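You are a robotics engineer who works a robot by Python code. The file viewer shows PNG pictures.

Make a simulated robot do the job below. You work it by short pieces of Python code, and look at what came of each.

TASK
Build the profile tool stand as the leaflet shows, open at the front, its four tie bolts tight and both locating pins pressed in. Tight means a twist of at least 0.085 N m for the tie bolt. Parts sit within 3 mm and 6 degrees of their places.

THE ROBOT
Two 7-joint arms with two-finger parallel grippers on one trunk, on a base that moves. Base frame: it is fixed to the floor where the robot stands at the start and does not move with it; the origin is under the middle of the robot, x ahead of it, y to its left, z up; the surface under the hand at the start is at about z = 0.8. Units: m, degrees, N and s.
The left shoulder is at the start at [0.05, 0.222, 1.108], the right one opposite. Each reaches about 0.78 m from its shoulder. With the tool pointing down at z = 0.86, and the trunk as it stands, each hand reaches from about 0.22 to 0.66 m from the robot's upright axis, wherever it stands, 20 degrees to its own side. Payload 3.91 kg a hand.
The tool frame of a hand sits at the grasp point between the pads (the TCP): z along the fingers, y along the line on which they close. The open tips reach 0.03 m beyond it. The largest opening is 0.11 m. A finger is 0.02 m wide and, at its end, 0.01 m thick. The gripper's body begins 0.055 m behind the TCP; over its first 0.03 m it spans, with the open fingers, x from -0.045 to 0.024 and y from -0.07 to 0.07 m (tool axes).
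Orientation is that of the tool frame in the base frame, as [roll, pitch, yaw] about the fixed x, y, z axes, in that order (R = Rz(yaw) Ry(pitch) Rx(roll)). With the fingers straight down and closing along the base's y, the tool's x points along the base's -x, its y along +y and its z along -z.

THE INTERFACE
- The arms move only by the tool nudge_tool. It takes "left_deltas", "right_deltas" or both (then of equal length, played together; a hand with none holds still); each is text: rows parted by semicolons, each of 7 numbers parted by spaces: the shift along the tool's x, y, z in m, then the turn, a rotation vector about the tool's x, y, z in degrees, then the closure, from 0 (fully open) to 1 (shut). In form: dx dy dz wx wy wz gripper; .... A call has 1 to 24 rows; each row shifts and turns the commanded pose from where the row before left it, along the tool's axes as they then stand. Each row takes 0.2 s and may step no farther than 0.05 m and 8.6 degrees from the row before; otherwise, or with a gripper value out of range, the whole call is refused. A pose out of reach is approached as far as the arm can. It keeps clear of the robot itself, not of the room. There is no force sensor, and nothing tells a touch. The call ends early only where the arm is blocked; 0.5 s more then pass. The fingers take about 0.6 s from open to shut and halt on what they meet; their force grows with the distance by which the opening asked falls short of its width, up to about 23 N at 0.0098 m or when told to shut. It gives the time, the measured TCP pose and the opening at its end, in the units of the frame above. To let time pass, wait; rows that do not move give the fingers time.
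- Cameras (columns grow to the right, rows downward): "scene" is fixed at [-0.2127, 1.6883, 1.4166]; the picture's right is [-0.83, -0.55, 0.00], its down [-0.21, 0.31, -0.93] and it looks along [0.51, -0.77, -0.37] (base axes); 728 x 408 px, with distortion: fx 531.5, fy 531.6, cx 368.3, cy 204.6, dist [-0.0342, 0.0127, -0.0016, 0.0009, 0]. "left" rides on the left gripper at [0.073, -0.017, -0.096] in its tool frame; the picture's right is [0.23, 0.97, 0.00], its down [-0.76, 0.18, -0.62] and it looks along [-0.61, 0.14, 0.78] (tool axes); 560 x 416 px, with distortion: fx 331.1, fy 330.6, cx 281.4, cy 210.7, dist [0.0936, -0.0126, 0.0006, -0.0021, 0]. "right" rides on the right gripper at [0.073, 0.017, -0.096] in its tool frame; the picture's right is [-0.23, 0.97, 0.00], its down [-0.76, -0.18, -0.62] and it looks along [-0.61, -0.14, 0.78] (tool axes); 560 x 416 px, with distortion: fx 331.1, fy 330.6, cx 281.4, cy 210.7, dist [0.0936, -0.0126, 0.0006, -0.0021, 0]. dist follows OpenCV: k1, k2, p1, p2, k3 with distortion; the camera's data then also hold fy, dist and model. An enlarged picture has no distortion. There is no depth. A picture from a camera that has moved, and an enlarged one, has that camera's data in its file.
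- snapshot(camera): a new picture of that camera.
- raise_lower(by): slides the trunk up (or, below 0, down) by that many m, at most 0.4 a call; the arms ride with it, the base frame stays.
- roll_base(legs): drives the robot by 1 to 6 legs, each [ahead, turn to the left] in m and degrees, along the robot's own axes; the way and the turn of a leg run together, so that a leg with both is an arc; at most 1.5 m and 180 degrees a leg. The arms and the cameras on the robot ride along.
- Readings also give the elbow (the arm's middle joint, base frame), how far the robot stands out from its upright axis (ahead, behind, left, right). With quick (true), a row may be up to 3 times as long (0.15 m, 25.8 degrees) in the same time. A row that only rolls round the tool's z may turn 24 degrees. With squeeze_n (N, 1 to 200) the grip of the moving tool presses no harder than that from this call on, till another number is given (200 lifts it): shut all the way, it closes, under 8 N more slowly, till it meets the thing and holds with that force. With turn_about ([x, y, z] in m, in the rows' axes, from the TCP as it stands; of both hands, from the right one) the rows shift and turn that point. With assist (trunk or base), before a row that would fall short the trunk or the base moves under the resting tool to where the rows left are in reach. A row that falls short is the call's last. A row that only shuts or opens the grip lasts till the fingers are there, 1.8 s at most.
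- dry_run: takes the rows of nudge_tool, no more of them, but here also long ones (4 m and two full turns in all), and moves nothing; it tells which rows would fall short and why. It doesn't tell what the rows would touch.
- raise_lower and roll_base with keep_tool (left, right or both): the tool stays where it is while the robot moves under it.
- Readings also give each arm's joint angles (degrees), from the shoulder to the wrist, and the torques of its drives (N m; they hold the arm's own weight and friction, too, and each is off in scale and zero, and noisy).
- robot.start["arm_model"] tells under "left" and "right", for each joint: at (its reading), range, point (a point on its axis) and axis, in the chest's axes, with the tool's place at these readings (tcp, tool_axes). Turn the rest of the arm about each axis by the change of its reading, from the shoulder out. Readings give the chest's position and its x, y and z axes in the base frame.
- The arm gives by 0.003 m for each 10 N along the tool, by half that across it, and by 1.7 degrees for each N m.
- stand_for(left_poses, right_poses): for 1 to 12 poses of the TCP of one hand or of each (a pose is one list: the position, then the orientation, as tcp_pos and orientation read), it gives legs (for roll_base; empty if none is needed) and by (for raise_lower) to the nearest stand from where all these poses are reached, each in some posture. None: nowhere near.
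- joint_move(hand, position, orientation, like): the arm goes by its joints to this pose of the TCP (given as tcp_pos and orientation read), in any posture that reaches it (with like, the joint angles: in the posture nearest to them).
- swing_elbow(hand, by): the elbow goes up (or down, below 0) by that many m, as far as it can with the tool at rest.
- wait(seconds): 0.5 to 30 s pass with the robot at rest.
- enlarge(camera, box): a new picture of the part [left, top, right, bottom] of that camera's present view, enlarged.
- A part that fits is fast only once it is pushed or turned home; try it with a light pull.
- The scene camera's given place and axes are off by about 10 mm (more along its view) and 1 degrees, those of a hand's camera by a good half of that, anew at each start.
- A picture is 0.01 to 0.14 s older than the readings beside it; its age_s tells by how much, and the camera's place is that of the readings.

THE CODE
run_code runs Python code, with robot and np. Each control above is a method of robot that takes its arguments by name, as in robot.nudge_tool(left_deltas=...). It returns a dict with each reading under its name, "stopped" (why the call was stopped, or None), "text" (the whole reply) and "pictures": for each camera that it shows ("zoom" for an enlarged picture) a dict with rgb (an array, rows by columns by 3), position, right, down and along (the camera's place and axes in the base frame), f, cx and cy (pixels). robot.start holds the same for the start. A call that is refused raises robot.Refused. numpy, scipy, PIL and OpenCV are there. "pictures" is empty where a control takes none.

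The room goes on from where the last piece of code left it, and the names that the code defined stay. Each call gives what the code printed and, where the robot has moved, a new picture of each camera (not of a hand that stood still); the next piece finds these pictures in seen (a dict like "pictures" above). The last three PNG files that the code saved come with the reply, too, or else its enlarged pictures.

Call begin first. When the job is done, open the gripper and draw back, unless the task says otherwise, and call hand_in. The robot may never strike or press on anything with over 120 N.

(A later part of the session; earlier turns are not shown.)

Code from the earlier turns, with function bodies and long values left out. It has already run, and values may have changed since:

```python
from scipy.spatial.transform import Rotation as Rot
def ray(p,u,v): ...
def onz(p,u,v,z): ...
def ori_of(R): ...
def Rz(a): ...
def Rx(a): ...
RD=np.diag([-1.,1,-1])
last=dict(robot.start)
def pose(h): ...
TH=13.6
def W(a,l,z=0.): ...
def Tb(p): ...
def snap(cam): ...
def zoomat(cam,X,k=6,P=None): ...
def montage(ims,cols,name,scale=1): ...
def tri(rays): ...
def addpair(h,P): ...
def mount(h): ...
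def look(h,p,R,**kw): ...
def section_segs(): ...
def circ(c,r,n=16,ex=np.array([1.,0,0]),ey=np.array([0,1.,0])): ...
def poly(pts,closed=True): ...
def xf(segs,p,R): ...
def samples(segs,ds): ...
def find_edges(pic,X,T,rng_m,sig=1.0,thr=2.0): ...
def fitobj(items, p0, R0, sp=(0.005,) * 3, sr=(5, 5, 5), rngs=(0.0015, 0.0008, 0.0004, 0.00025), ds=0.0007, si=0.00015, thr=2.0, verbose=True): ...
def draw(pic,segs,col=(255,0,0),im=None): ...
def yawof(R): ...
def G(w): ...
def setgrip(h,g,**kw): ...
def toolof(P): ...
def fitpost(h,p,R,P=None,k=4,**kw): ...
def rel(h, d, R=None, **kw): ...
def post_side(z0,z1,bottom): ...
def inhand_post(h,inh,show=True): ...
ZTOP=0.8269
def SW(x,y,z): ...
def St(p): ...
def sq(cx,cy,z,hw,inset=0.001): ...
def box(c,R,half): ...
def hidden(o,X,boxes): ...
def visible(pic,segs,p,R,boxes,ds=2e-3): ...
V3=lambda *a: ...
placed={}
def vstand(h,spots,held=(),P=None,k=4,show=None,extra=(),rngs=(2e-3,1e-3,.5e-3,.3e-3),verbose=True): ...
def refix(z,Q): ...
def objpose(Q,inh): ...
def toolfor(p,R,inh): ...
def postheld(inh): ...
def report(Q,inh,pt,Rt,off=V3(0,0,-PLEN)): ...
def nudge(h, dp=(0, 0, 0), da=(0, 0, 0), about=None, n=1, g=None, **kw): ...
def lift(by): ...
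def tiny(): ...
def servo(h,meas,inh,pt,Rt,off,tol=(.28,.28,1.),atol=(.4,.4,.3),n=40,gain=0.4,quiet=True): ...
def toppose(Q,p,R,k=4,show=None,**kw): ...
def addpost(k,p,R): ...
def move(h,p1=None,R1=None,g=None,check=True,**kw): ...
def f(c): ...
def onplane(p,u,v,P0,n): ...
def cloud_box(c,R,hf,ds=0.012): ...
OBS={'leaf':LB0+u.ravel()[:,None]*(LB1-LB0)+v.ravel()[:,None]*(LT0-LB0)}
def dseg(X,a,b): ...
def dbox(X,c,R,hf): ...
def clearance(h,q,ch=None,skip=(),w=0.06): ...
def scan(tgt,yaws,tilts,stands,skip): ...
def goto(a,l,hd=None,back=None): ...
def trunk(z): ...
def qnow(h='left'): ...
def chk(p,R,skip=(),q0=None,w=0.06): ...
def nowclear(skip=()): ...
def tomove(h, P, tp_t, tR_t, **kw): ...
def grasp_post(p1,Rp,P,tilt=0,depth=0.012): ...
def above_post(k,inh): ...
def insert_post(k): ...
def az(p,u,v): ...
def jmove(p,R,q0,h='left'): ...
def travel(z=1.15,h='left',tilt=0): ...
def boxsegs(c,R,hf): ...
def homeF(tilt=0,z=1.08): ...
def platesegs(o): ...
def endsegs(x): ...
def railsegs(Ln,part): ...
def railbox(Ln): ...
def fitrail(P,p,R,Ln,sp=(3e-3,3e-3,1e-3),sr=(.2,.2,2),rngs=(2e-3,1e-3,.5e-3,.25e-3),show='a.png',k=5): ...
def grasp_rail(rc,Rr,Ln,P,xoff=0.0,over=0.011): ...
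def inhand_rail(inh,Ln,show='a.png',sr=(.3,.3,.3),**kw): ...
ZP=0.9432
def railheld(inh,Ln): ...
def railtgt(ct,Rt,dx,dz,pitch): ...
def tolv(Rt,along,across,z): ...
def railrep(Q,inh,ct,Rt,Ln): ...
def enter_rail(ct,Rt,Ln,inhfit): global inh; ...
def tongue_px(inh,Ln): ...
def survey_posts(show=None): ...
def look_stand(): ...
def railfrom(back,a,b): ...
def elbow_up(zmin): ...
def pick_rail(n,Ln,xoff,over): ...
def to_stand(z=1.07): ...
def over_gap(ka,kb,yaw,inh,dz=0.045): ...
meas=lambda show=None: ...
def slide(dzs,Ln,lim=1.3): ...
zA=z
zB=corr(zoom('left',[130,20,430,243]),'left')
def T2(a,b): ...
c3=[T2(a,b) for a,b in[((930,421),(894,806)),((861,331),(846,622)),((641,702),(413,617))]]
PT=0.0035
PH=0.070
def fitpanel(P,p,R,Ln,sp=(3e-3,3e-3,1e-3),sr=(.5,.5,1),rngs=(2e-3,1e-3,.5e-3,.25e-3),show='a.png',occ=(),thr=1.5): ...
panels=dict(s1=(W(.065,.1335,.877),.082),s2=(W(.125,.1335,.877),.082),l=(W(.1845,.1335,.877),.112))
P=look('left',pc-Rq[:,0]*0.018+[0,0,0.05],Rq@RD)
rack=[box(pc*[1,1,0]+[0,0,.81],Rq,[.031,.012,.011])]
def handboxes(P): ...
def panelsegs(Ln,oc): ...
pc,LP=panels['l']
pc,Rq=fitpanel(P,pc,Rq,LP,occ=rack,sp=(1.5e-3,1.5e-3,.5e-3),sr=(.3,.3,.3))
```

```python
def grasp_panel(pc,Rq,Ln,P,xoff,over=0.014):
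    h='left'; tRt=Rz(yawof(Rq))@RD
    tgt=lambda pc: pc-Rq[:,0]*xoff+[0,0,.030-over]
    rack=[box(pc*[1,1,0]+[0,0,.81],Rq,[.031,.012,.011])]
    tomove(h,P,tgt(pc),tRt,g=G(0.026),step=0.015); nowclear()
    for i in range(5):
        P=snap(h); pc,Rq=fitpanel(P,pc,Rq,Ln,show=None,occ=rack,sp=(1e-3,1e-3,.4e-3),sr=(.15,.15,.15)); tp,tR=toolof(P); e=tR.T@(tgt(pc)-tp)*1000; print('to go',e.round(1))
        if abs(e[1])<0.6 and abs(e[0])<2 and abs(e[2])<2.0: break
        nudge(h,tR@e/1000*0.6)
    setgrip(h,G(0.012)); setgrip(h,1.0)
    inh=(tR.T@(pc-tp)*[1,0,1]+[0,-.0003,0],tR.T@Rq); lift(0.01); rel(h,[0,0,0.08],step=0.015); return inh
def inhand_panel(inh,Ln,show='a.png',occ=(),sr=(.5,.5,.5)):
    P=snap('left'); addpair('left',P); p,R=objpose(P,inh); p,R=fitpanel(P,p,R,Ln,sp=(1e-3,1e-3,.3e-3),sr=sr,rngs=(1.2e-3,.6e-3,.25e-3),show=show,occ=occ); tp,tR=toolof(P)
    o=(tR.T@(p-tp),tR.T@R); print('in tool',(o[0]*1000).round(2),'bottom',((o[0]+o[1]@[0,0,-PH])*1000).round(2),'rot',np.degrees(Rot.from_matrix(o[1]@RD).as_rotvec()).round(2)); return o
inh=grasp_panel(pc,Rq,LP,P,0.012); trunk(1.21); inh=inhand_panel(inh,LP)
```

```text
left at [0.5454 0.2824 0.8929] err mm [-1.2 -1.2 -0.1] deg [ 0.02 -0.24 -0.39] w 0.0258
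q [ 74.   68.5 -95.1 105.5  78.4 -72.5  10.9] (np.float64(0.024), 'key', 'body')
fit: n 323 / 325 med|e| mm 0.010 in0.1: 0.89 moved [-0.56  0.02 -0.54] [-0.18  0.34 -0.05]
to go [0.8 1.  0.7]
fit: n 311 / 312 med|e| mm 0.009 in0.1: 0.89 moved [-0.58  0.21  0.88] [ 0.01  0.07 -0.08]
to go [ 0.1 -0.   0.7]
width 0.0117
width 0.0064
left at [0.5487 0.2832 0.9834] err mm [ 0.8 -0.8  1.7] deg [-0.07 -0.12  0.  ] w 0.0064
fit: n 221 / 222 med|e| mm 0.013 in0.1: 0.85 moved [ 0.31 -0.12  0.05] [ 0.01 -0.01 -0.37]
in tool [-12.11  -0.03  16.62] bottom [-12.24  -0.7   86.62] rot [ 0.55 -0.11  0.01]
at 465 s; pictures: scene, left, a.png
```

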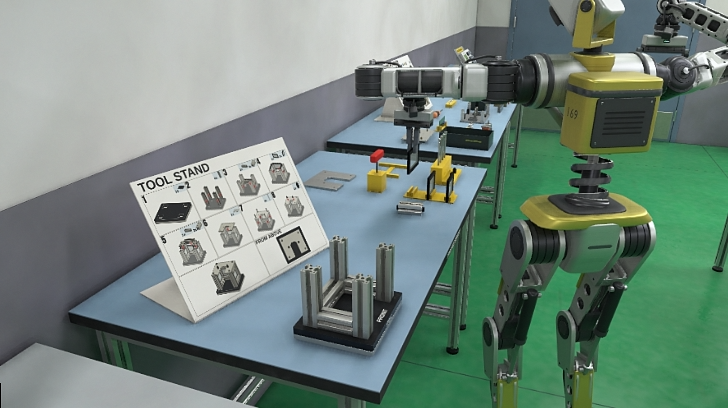

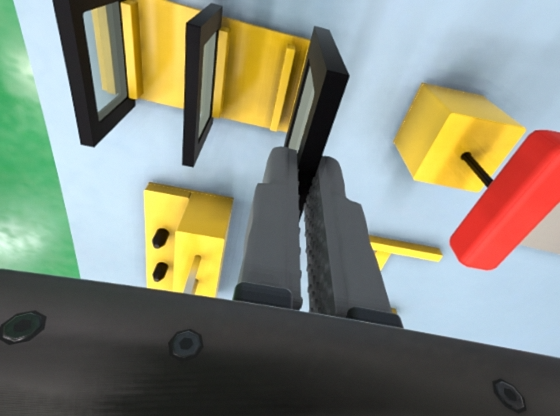

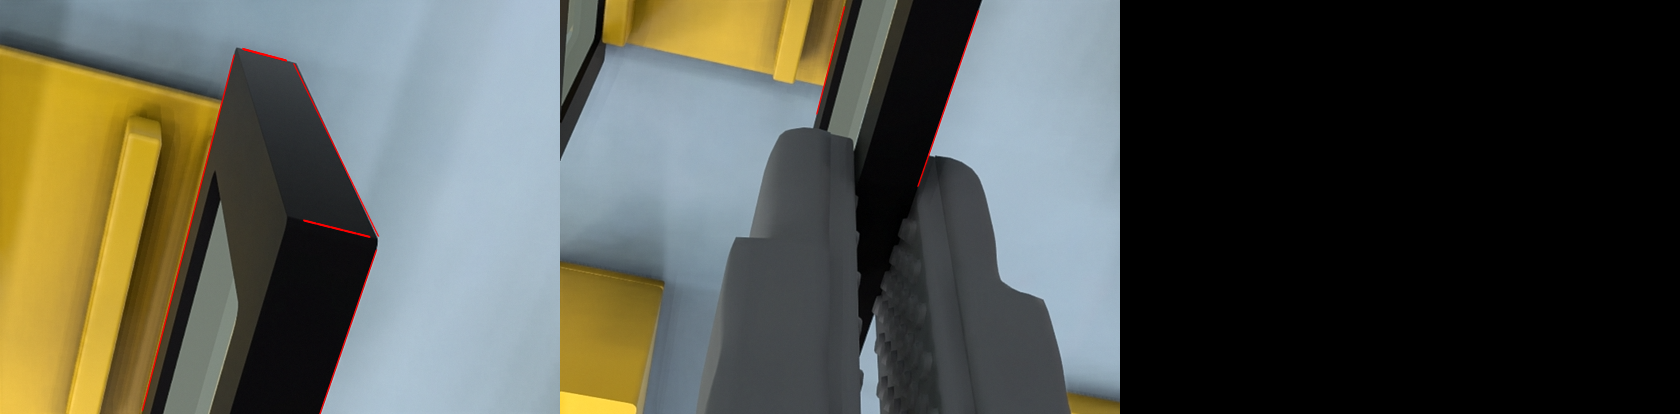

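```python
inh=(inh[0]+[0,-.0002,0],Rx(-0.25)@inh[1])
def panelheld(inh,Ln): return [box(inh[0]+inh[1]@[0,0,-PH/2],inh[1],[Ln/2+.001,.0048,PH/2+.001])]
to_stand(1.11)
ct,Rt=over_gap(3,2,0,inh,dz=PH+0.015)
spots=[(-.05,-.065,ZP),(.05,.065,ZP),(-.065,0,ZTOP)]
meas=lambda show=None: vstand('left',spots,panelheld(inh,LP),verbose=bool(show),show=show)
PB_=V3(0,0,-PH)
Q=meas('a.png'); report(Q,inh,SW(ct[0],ct[1],ZP+PH+.015),Rt,PB_)
```

```text
base [-0.3003  0.3385] hd -79.8 reading [0.0317, 0.3556, -66.2]
base [-0.3404  0.5698] hd -79.6 reading [-0.062, 0.5672, -66.0]
base [-0.3404  0.5697] hd -0.4 reading [-0.0648, 0.5722, 13.2]
gap 99.80952709572801 yaw -89.91673132115831
left at [0.3597 0.971  1.0441] err mm [-0.1 -2.6 -0.7] deg [-0.01 -0.   -0.04] w 0.0063
q [ 90.4  50.7 -85.6  85.3  89.7 -94.6 -55. ] (np.float64(0.249), 'leaf', 'body')
fit: n 324 / 329 med|e| mm 0.051 in0.1: 0.77 moved [0.13 0.01 0.8 ] [-0.01  0.01 -0.01]
err mm [ 0.03 -1.43  0.2 ] deg [-0.05 -0.01 -0.  ]
at 479 s; pictures: scene, right, left, a.png
```

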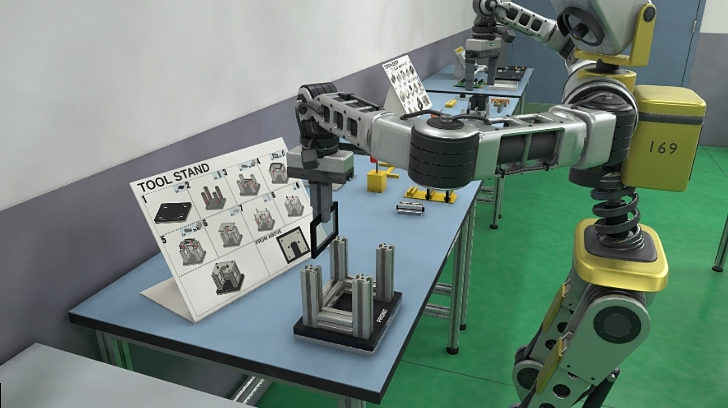

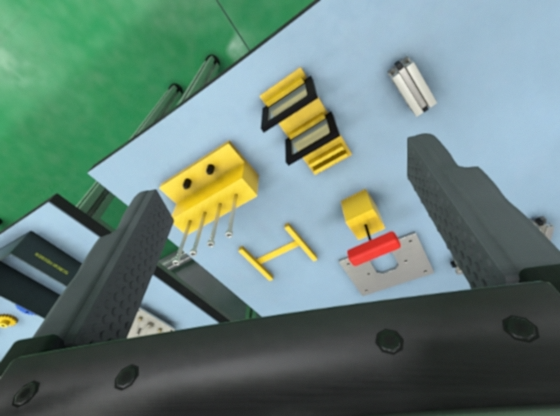

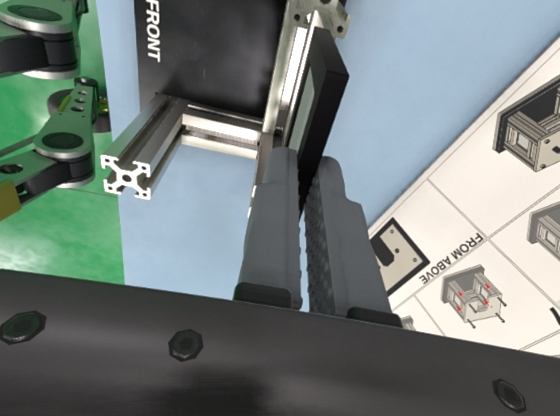

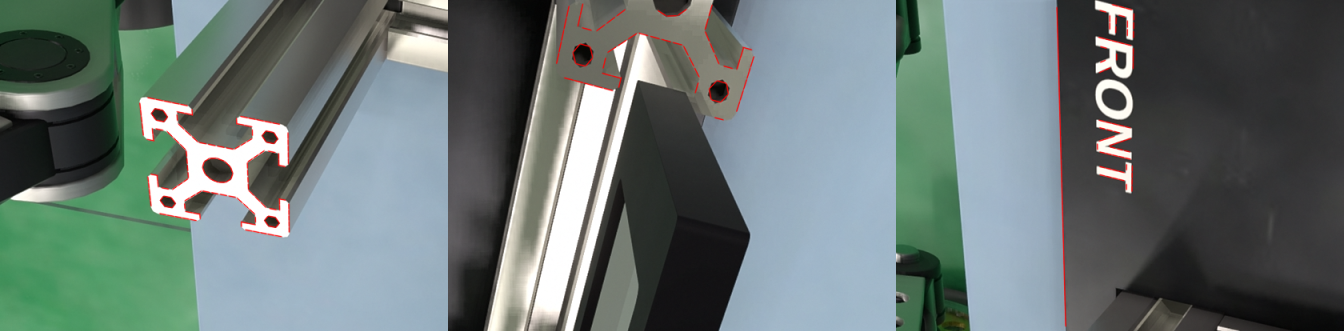

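```python
def enter_panel(ct,Rt,Ln):
    okk,Q=servo('left',meas,inh,SW(ct[0],ct[1],ZP+PH+.012),Rt,PB_,tol=tolv(Rt,1,.8,1.5),atol=(.4,.4,.25))
    if not okk: return False
    lift(-0.009)
    okk,Q=servo('left',meas,inh,SW(ct[0],ct[1],ZP+PH+.003),Rt,PB_,tol=tolv(Rt,.8,.35,1.2),atol=(.35,.35,.22))
    if not okk: return False
    p,R=objpose(Q,inh); lift(-(p[2]-PH-ZP+0.004)); Q=meas(); report(Q,inh,SW(ct[0],ct[1],ZP+PH),Rt,PB_)
    p,R=objpose(Q,inh); z=refix(zoomat('left',p+R@[-Ln/2,0,-.03],4,Q),Q); z2=zoomat('scene',p+[0,0,-.05],6)
    montage([draw(z,boxsegs(p+R@[0,0,-PH/2],R,[Ln/2,PT,PH/2])),z2['rgb']],2,'a.png'); return True
print(enter_panel(ct,Rt,LP))
```

```text
servo ok 1 [0.47 0.   0.55] [-0.06  0.03  0.03]
servo ok 0 [0.33 0.09 0.7 ] [-0.06  0.01 -0.  ]
err mm [-0.2   0.12 -3.45] deg [-0.22  0.44  0.01]
True
at 481 s; pictures: scene, right, left, a.png
```

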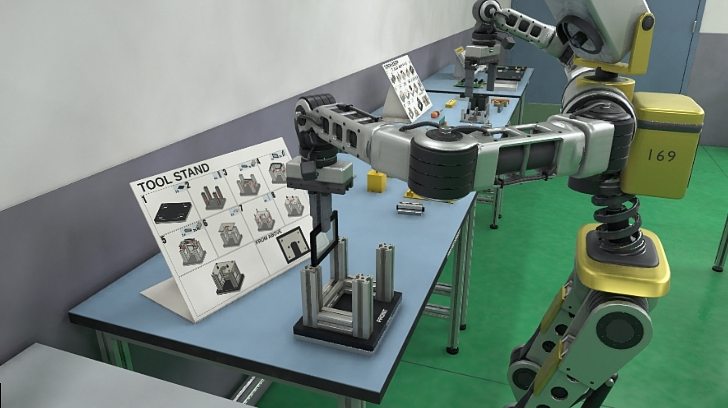

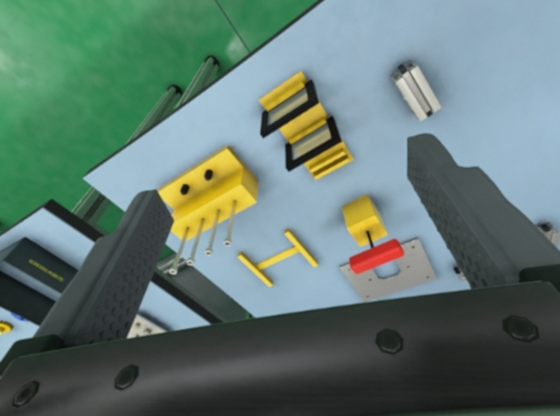

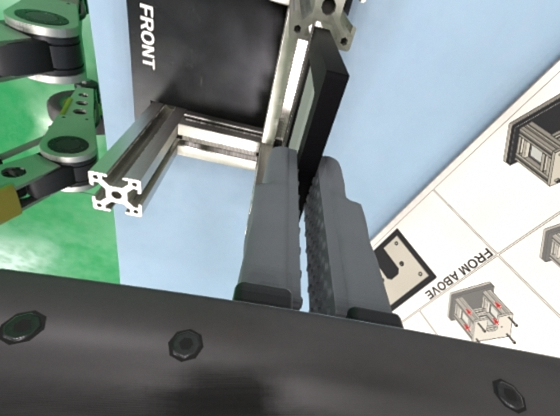

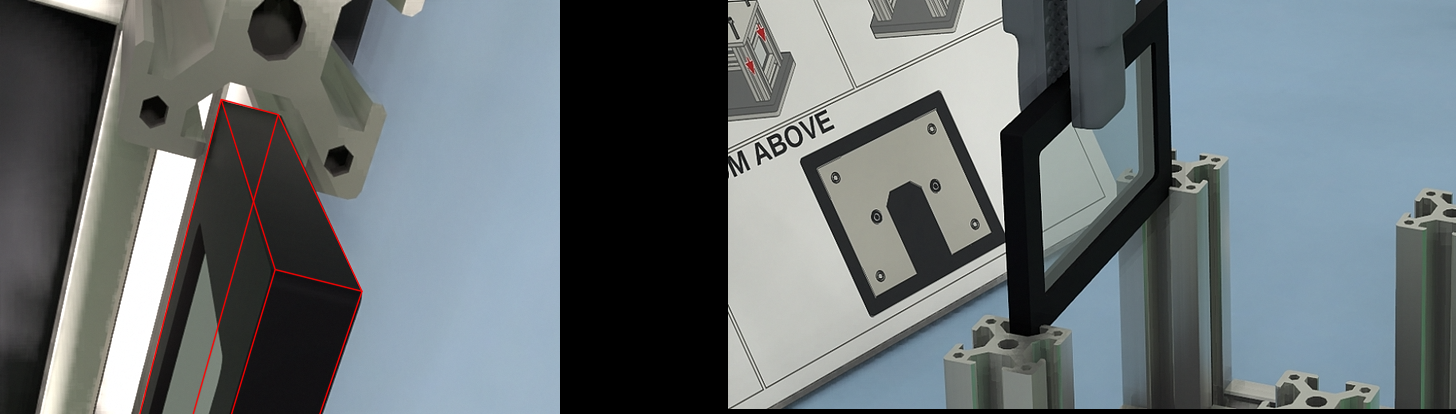

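```python
def panelview(Ln,name='a.png'):
    P=snap('left'); p,R=objpose(P,inh); z=zoomat('left',p+R@[-Ln/2+.01,0,-.015],4,P); z2=zoomat('scene',p+[0,0,-.035],6)
    montage([draw(z,boxsegs(p+R@[0,0,-PH/2],R,[Ln/2,PT,PH/2])),z2['rgb']],2,name)
def bottomz(off): p,R=pose('left'); return (p+R@(inh[0]+inh[1]@off))[2]
for dz in(0.025,0.025,0.03):
    lift(-dz); print(bottomz(PB_),last['left_orientation'])
panelview(LP,'b.png')
lift(-(bottomz(PB_)-0.853)); print(bottomz(PB_),last['left_orientation']); panelview(LP)
```

```text
0.9151800149524514 [-180.0, 0.0, 103.7]
0.8899811857713074 [-179.9, 0.0, 103.7]
0.8588800149524514 [-180.0, 0.0, 103.7]
0.8539811857713073 [-179.9, 0.0, 103.7]
at 485 s; pictures: scene, right, left, b.png, a.png
```

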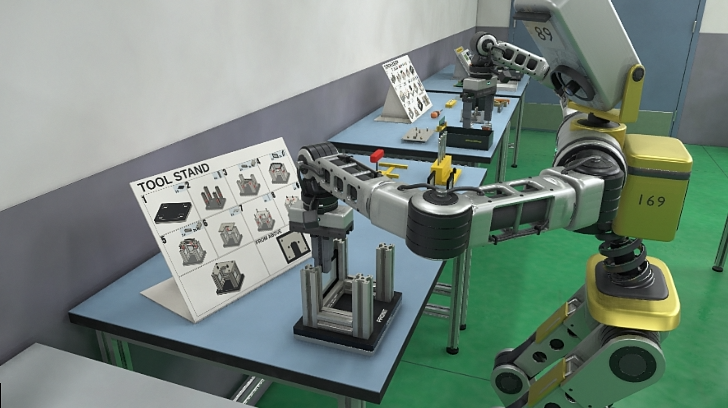

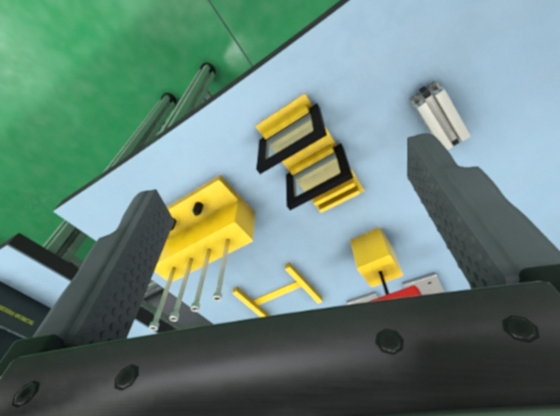

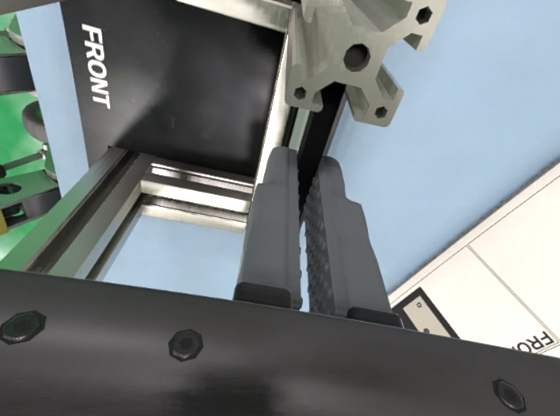

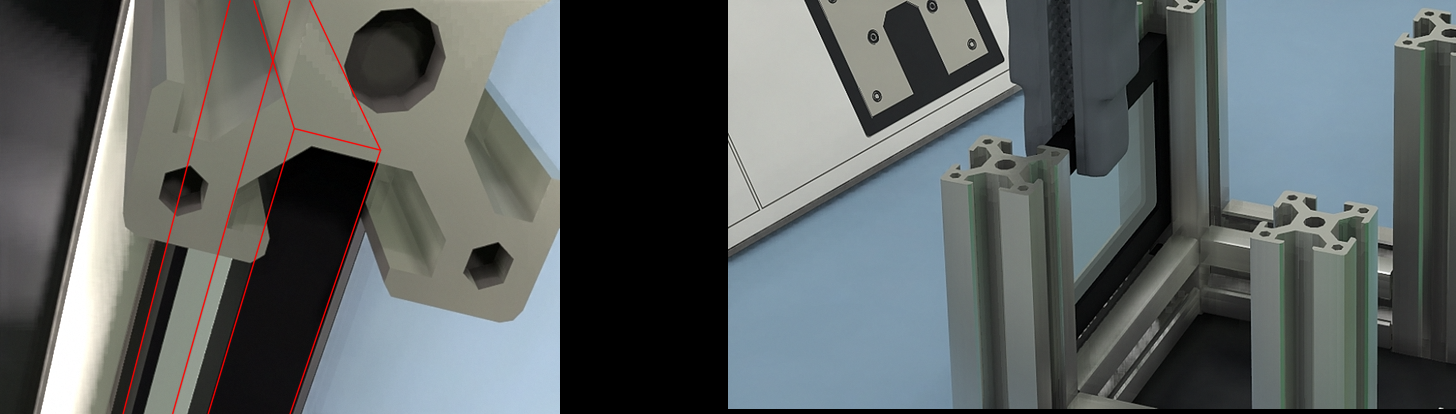

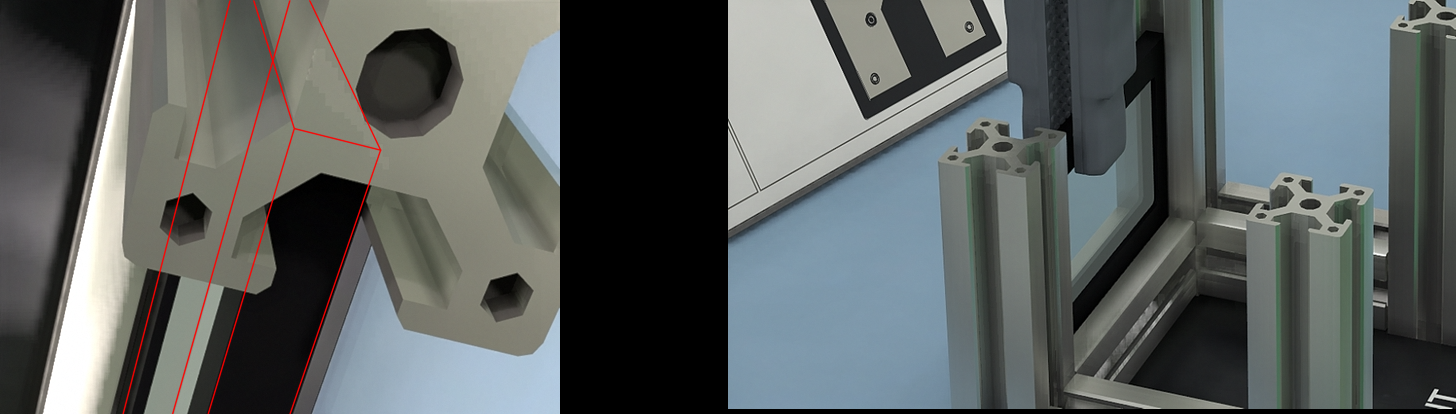

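```python
spots=[(.05,.065,ZP),(-.065,0,ZTOP)]
def ph(): Q=meas(); p,R=objpose(Q,inh); print('panel top',(St(p)*1000).round(2)); return p[2]
z0=ph()
for i in range(3):
    lift(-0.0025); z1=ph()
    if z0-z1<0.0012: break
    z0=z1
panelview(LP)
```

```text
panel top [ 50.76   0.02 923.42]
panel top [ 50.75   0.13 921.1 ]
panel top [ 50.75  -0.15 919.79]
panel top [ 50.85  -0.14 919.74]
at 487 s; pictures: scene, right, left, a.png
```

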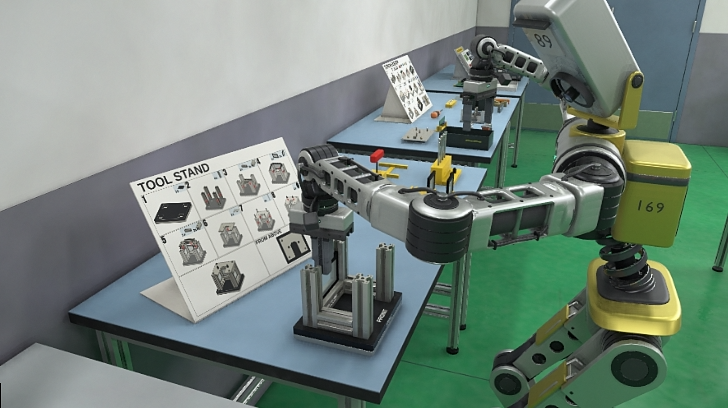

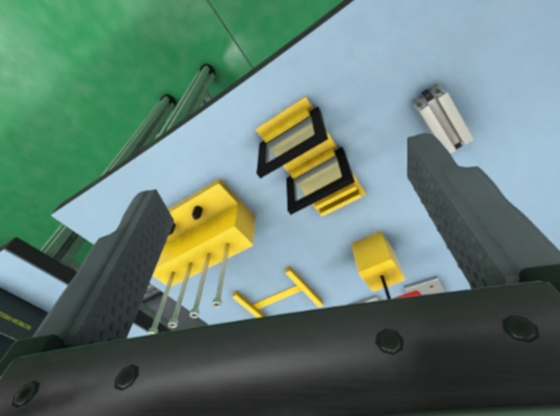

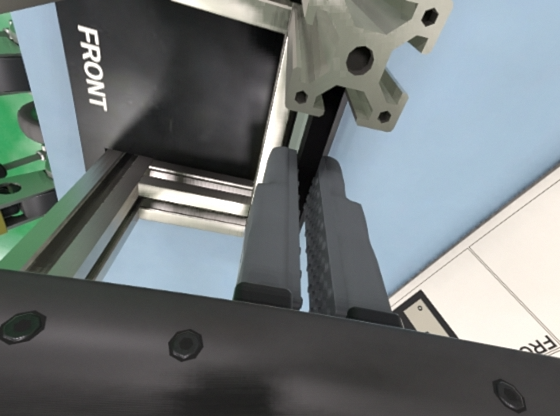

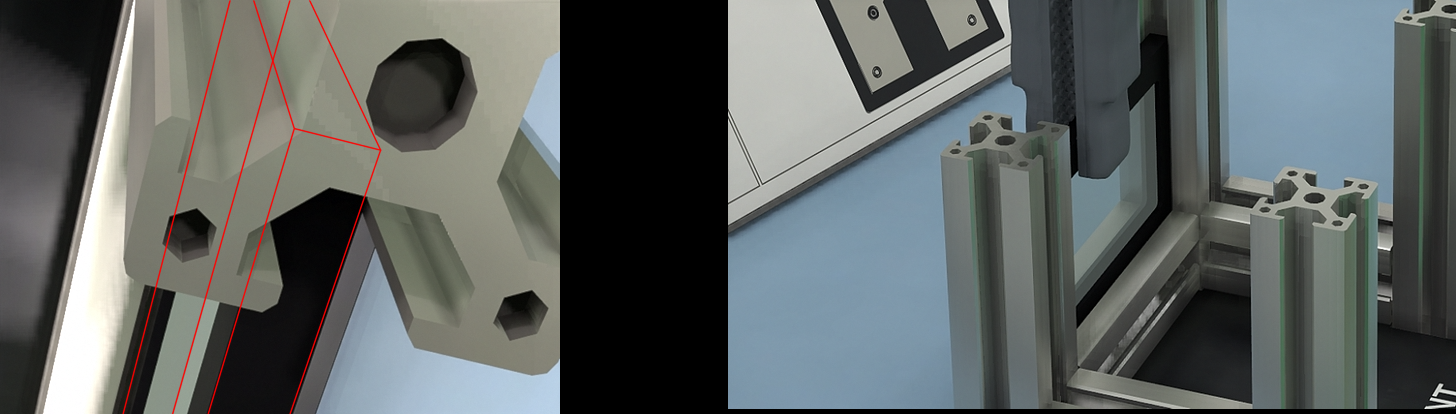

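```python
lift(0.0035); setgrip('left',G(0.011)); setgrip('left',G(0.026)); lift(0.05); trunk(1.21)
placed['panel_back']=dict(boxes=[box(V3(.05,0,.885),np.eye(3),[.0045,.056,.036])])
Q=look_stand(); 
def pick_panel(n,xoff):
    global LP
    travel(1.10); goto(-0.30,0.34,-62); Rq=Rz(TH-90); pc,LP=panels[n]
    move('left',pc*[1,1,0]+[0,0,1.0],Rq@RD,g=G(0.03),verbose=False); elbow_up(1.19)
    P=look('left',pc-Rq[:,0]*0.005+[0,0,0.05],Rq@RD); nowclear()
    rack=[box(pc*[1,1,0]+[0,0,.81],Rq,[.031,.012,.011])]
    pc,Rq=fitpanel(P,pc,Rq,LP,occ=rack,sp=(1.5e-3,1.5e-3,.5e-3),sr=(.3,.3,.3),show='b.png'); print(Tb(pc),yawof(Rq)-TH,ori_of(Rq))
    if abs(pc[2]-.877)>0.0025 or np.linalg.norm(pc-panels[n][0])>0.004: raise RuntimeError('bad fit')
    inh=grasp_panel(pc,Rq,LP,P,xoff); trunk(1.21); return inhand_panel(inh,LP)
inh=pick_panel('s2',0.0)
```

```text
width 0.0117
width 0.0264
fit: n 151 / 151 med|e| mm 0.032 in0.1: 0.96 moved [-0.52  1.08  0.06] [-0.02  0.02 -0.08]
top [-49.82 -65.16 943.64] [ 0.02 -0.03 -0.07]
top [-50.23  65.27 943.5 ] [-0.02 -0.03  0.02]
top [ 50.17 -64.84 943.33] [-0.01 -0.09  0.18]
top [ 50.13  64.89 943.3 ] [-0.04 -0.09  0.01]
[[-49.7557 -50.1845  50.2499  50.1847]
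 [-65.2636  65.3696 -64.8662  64.9248]]
base [-0.3399  0.5685] hd -79.3 reading [-0.0604, 0.5705, -65.7]
base [-0.2969  0.3376] hd -79.1 reading [0.0337, 0.3582, -65.5]
base [-0.2984  0.3394] hd -62.0 reading [0.0346, 0.3585, -48.4]
left at [0.4919 0.2622 0.9271] err mm [-0.4  0.6  0.1] deg [-0.07 -0.12  0.1 ] w 0.0306
q [ 81.1  66.6 -97.9 116.7  79.3 -77.2  23.9] (np.float64(0.074), 'bolts', 'body')
fit: n 450 / 458 med|e| mm 0.030 in0.1: 0.80 moved [-1.25  1.26  0.71] [-0.24  0.25  0.08]
[0.1241 0.135  0.8777] -89.92348307867574 [ -0.2948  -0.1719 -76.3235]
left at [0.4931 0.2562 0.8933] err mm [ 1.4 -1.4  0. ] deg [-0.16 -0.13  0.05] w 0.0264
q [ 77.   63.9 -99.2 113.2  75.9 -73.2  24.2] (np.float64(0.068), 'bolts', 'body')
fit: n 396 / 399 med|e| mm 0.026 in0.1: 0.80 moved [0.84 0.17 0.04] [0.02 0.03 0.02]
to go [ 1.8 -0.4  0.7]
width 0.0125
width 0.0065
left at [0.4908 0.2559 0.9811] err mm [-2.6  0.6 -0.9] deg [-0.1  -0.02 -0.  ] w 0.0065
fit: n 242 / 243 med|e| mm 0.012 in0.1: 0.85 moved [ 0.25 -0.27  0.07] [-0.08  0.32  0.07]
in tool [ 1.49 -0.12 16.61] bottom [ 1.49 -1.06 86.61] rot [ 0.77  0.   -0.08]
at 510 s; pictures: scene, right, left, b.png, a.png
```

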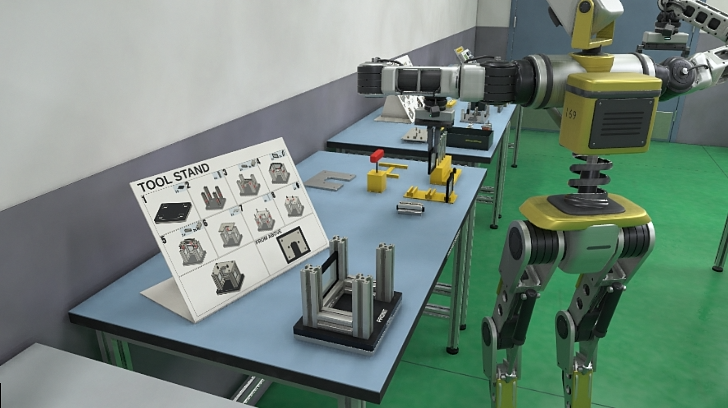

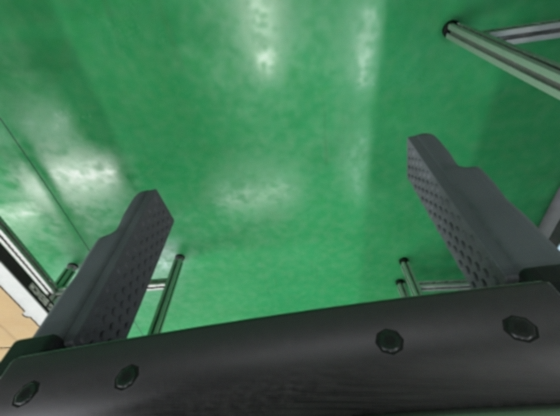

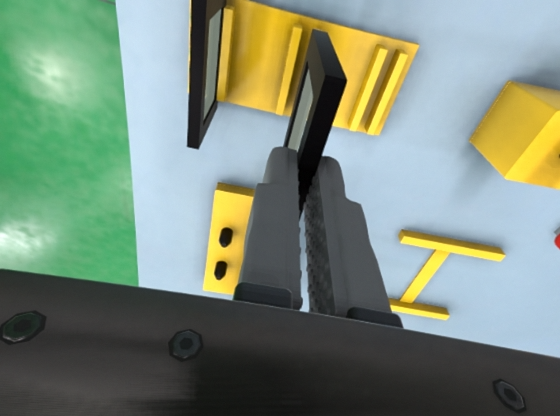

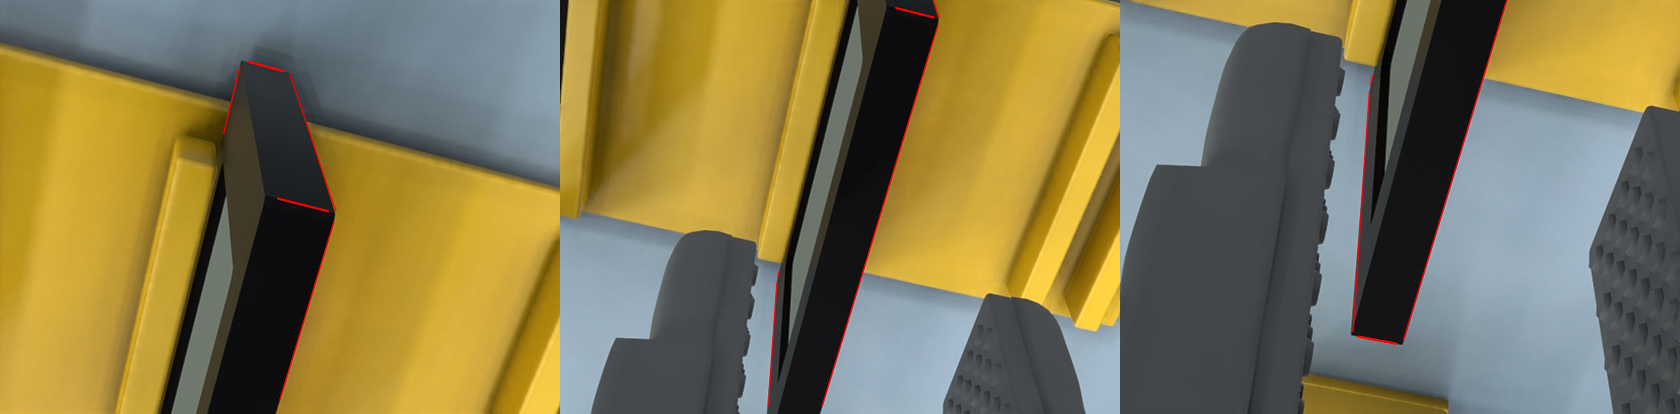

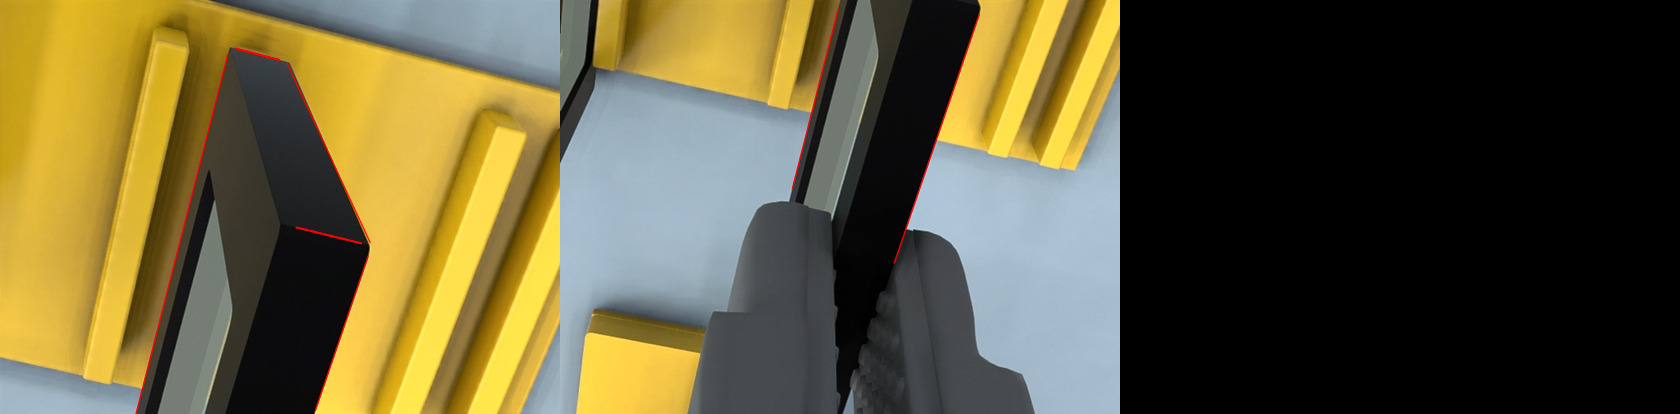

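```python
inh=(inh[0]+[0,-.0002,0],Rx(-0.25)@inh[1])
to_stand(1.11)
ct,Rt=over_gap(0,2,0,inh,dz=PH+0.015)
spots=[(-.05,-.065,ZP),(.05,.065,ZP),(0.0,-.095,ZTOP),(0,.095,ZTOP)]
Q=meas('b.png'); report(Q,inh,SW(ct[0],ct[1],ZP+PH+.015),Rt,PB_)
print(enter_panel(ct,Rt,LP))
```

```text
base [-0.2969  0.3399] hd -79.7 reading [0.0354, 0.3586, -66.1]
base [-0.3387  0.5685] hd -79.8 reading [-0.0604, 0.5703, -66.2]
base [-0.3387  0.5681] hd -0.4 reading [-0.057, 0.5698, 13.2]
gap 70.00645744457894 yaw 0.22763331126210204
left at [0.3317 0.888  1.0446] err mm [ 0.7  0.8 -0.2] deg [ 0.01 -0.1  -0.19] w 0.0065
q [ 91.2  48.7 -88.  101.1  90.8 -93.1  52.8] (np.float64(0.283), 'leaf', 'body')
fit: n 357 / 372 med|e| mm 0.042 in0.1: 0.84 moved [ 0.06 -1.2  -0.18] [-0.   -0.01 -0.06]
err mm [ 0.65  1.2  -0.11] deg [ 0.05 -0.11 -0.15]
servo ok 1 [-0.15  0.75  0.96] [ 0.06 -0.21 -0.2 ]
servo ok 2 [ 0.06  0.24 -0.35] [ 0.08 -0.17 -0.18]
err mm [ 0.27  0.06 -2.86] deg [ 0.02 -0.16  0.28]
True
at 525 s; pictures: scene, right, left, b.png, a.png
```

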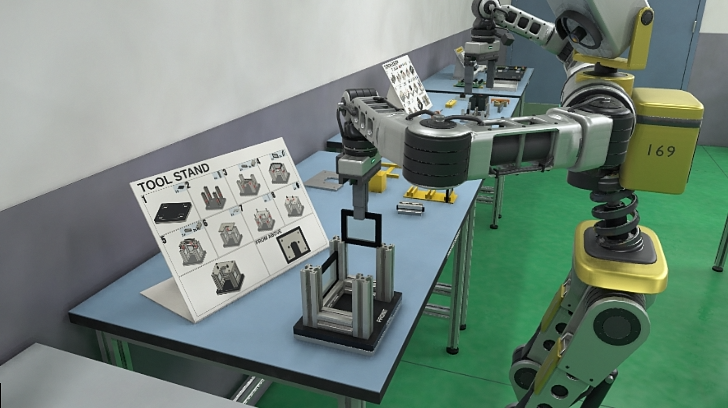

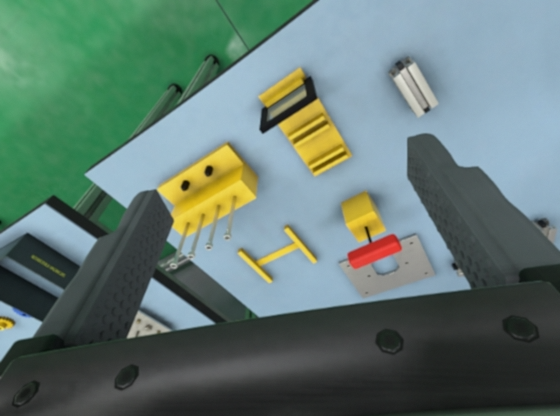

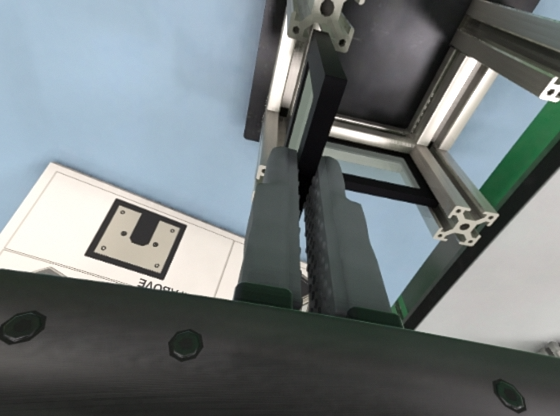

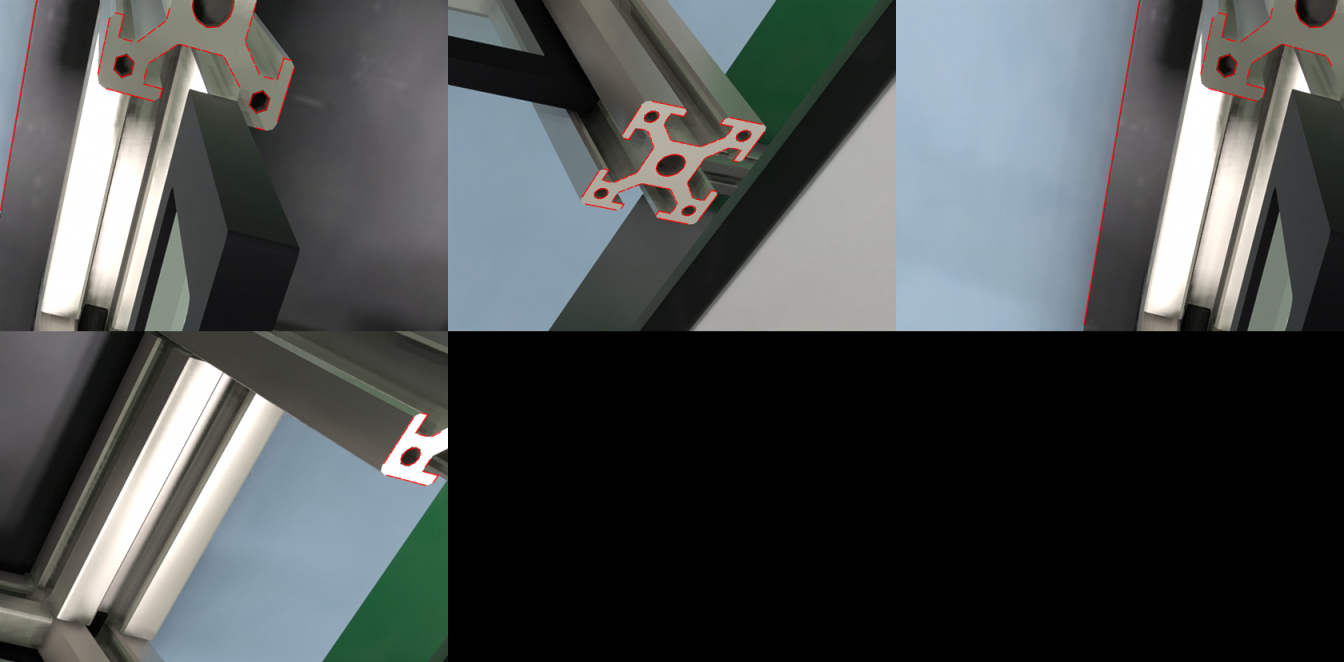

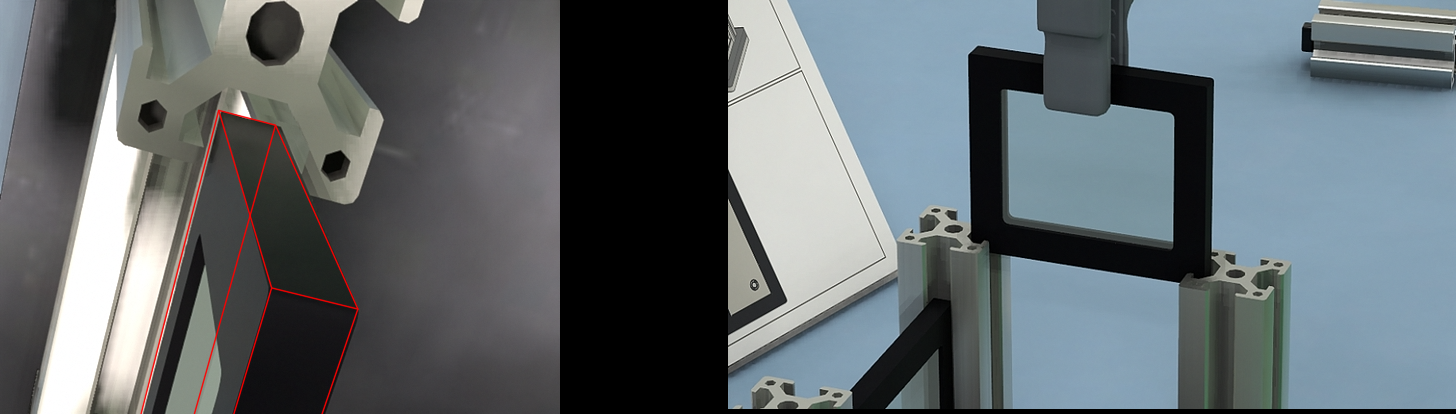

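```python
def seat_panel():
    for dz in(0.025,0.025,0.03):
        lift(-dz); print(round(bottomz(PB_),4),last['left_orientation'])
    z0=ph(); lift(-(z0-0.9235)); z1=ph()
    if z1>0.925: print('caught on the rail'); panelview(LP); return False
    lift(-(z1-0.9198+0.0015)); z1=ph(); panelview(LP,'c.png')
    if z1>0.9212: return False
    lift(0.0015); setgrip('left',G(0.011)); setgrip('left',G(0.026)); lift(0.05); trunk(1.21); return True
spots=[(-.05,-.065,ZP),(.05,.065,ZP),(0.0,-.095,ZTOP)]
okk=seat_panel(); print(okk)
if okk:
    placed['panel_right']=dict(boxes=[box(V3(0,-.065,.885),np.eye(3),[.041,.0045,.036])])
    Q=look_stand(); inh=pick_panel('s1',0.0)
```

```text
0.9149 [179.4, 0.2, -165.7]
0.8895 [179.4, 0.2, -165.7]
0.8589 [179.4, 0.2, -165.7]
panel top [  0.36 -65.31 930.2 ]
panel top [  0.1  -65.35 923.55]
panel top [  0.22 -65.35 920.82]
width 0.0111
width 0.0265
True
fit: n 150 / 150 med|e| mm 0.026 in0.1: 0.95 moved [-0.47  0.38 -0.07] [0.   0.02 0.03]
top [-49.72 -65.29 943.59] [ 0.04 -0.02 -0.05]
top [-50.17  65.15 943.5 ] [ 0.   -0.03  0.02]
top [ 50.3  -64.91 943.17] [-0.   -0.08  0.14]
top [ 50.2   64.81 943.25] [-0.02 -0.07  0.01]
[[-49.6625 -50.1234  50.2802  50.2313]
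 [-65.3844  65.2537 -64.9015  64.8252]]
base [-0.3383  0.5688] hd -79.6 reading [-0.0598, 0.5694, -66.0]
base [-0.2961  0.3355] hd -80.0 reading [0.0366, 0.3555, -66.4]
base [-0.2975  0.338 ] hd -62.0 reading [0.0374, 0.3574, -48.4]
left at [0.435  0.2478 0.9284] err mm [1.  0.3 1.4] deg [ 0.  -0.   0.4] w 0.0299
q [ 78.3  60.6 -96.9 123.5  75.6 -79.2  36.8] (np.float64(0.073), 'bolts', 'body')
fit: n 441 / 453 med|e| mm 0.029 in0.1: 0.79 moved [-1.15  1.1  -0.38] [-0.19  0.21  0.04]
[0.0641 0.1348 0.8766] -89.95725675940903 [ -0.2442  -0.1336 -76.3573]
left at [0.4336 0.2442 0.8919] err mm [-0.   0.3 -1.7] deg [ 0.12 -0.05  0.21] w 0.0258
q [ 74.   58.4 -98.8 120.3  70.9 -75.4  37.2] (np.float64(0.069), 'bolts', 'body')
fit: n 395 / 405 med|e| mm 0.025 in0.1: 0.79 moved [-0.67 -0.05 -0.48] [0.   0.08 0.  ]
to go [-0.7 -0.1 -0.6]
width 0.0119
width 0.006
left at [0.4344 0.2443 0.9823] err mm [-0.1 -0.6 -0.5] deg [ 0.02 -0.1  -0.  ] w 0.006
fit: n 243 / 243 med|e| mm 0.013 in0.1: 0.84 moved [ 0.13 -0.02  0.04] [ 0.04 -0.21  0.28]
in tool [-0.75 -0.17 15.4 ] bottom [-1.05 -0.38 85.4 ] rot [ 0.17 -0.24 -0.1 ]
at 550 s; pictures: scene, right, left, c.png, b.png, a.png
```

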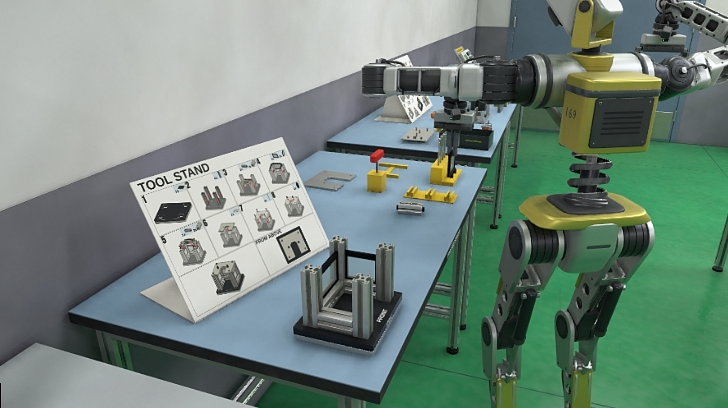

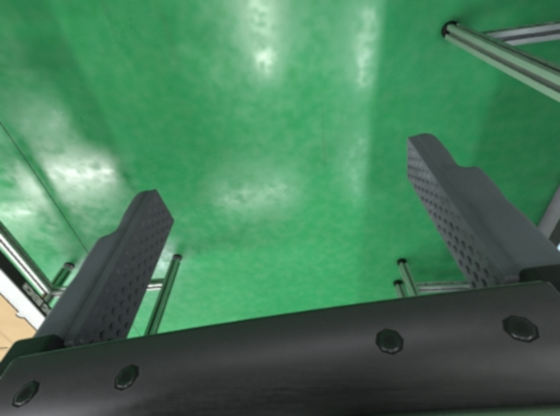

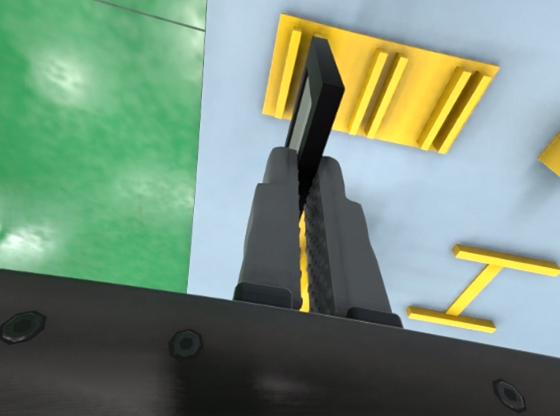

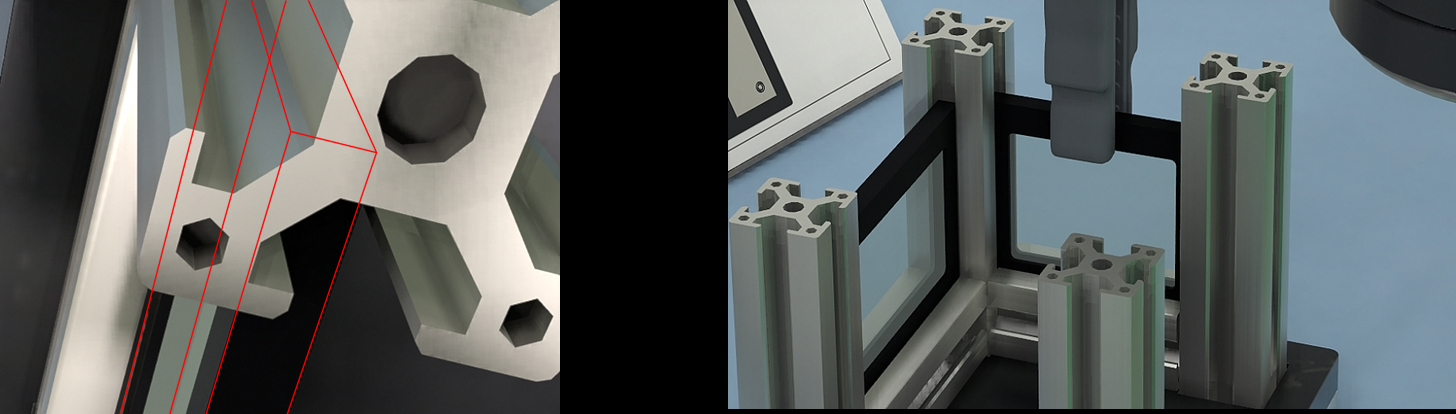

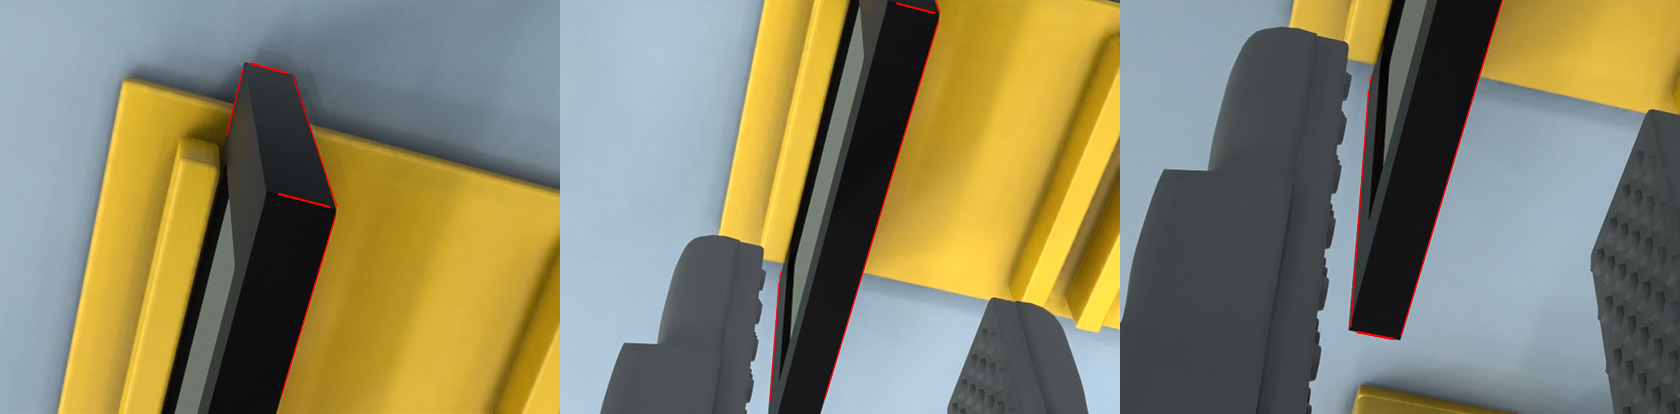

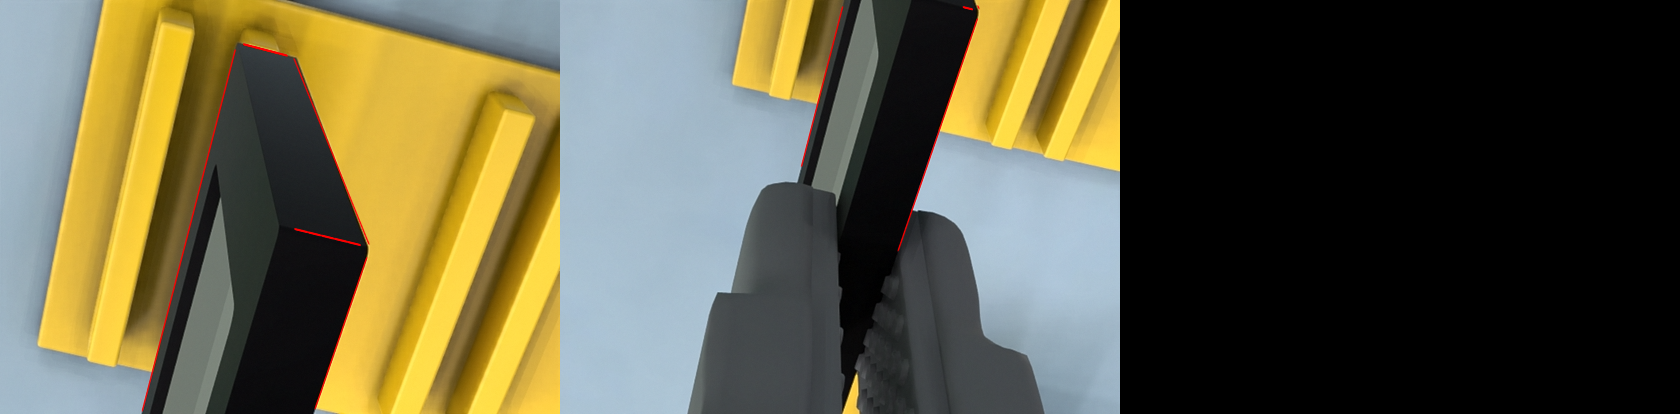

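```python
inh=(inh[0]+[0,-.0002,0],Rx(-0.25)@inh[1])
to_stand(1.11)
ct,Rt=over_gap(1,3,0,inh,dz=PH+0.015)
spots=[(-.05,.065,ZP),(.05,-.065,ZP)]
print(enter_panel(ct,Rt,LP))
```

```text
base [-0.2958  0.338 ] hd -79.2 reading [0.0373, 0.3568, -65.6]
base [-0.3416  0.5684] hd -79.2 reading [-0.0633, 0.5711, -65.6]
base [-0.3416  0.5682] hd 1.0 reading [-0.0596, 0.5717, 14.6]
gap 70.35558518475045 yaw -0.2446303655883117
left at [0.298  1.0145 1.0435] err mm [ 0.3  1.3 -0.1] deg [-0.   -0.05 -0.01] w 0.006
q [ 90.7  62.  -86.7  94.1  90.8 -94.   31.1] (np.float64(0.311), 'table', 'wrist')
servo ok 1 [0.54 0.23 1.37] [-0.03 -0.08 -0.04]
servo ok 1 [ 0.63  0.14 -0.1 ] [ 0.02 -0.05  0.  ]
err mm [ 0.72  0.07 -3.92] deg [ 0.03 -0.06 -0.01]
True
at 564 s; pictures: scene, right, left, a.png
```

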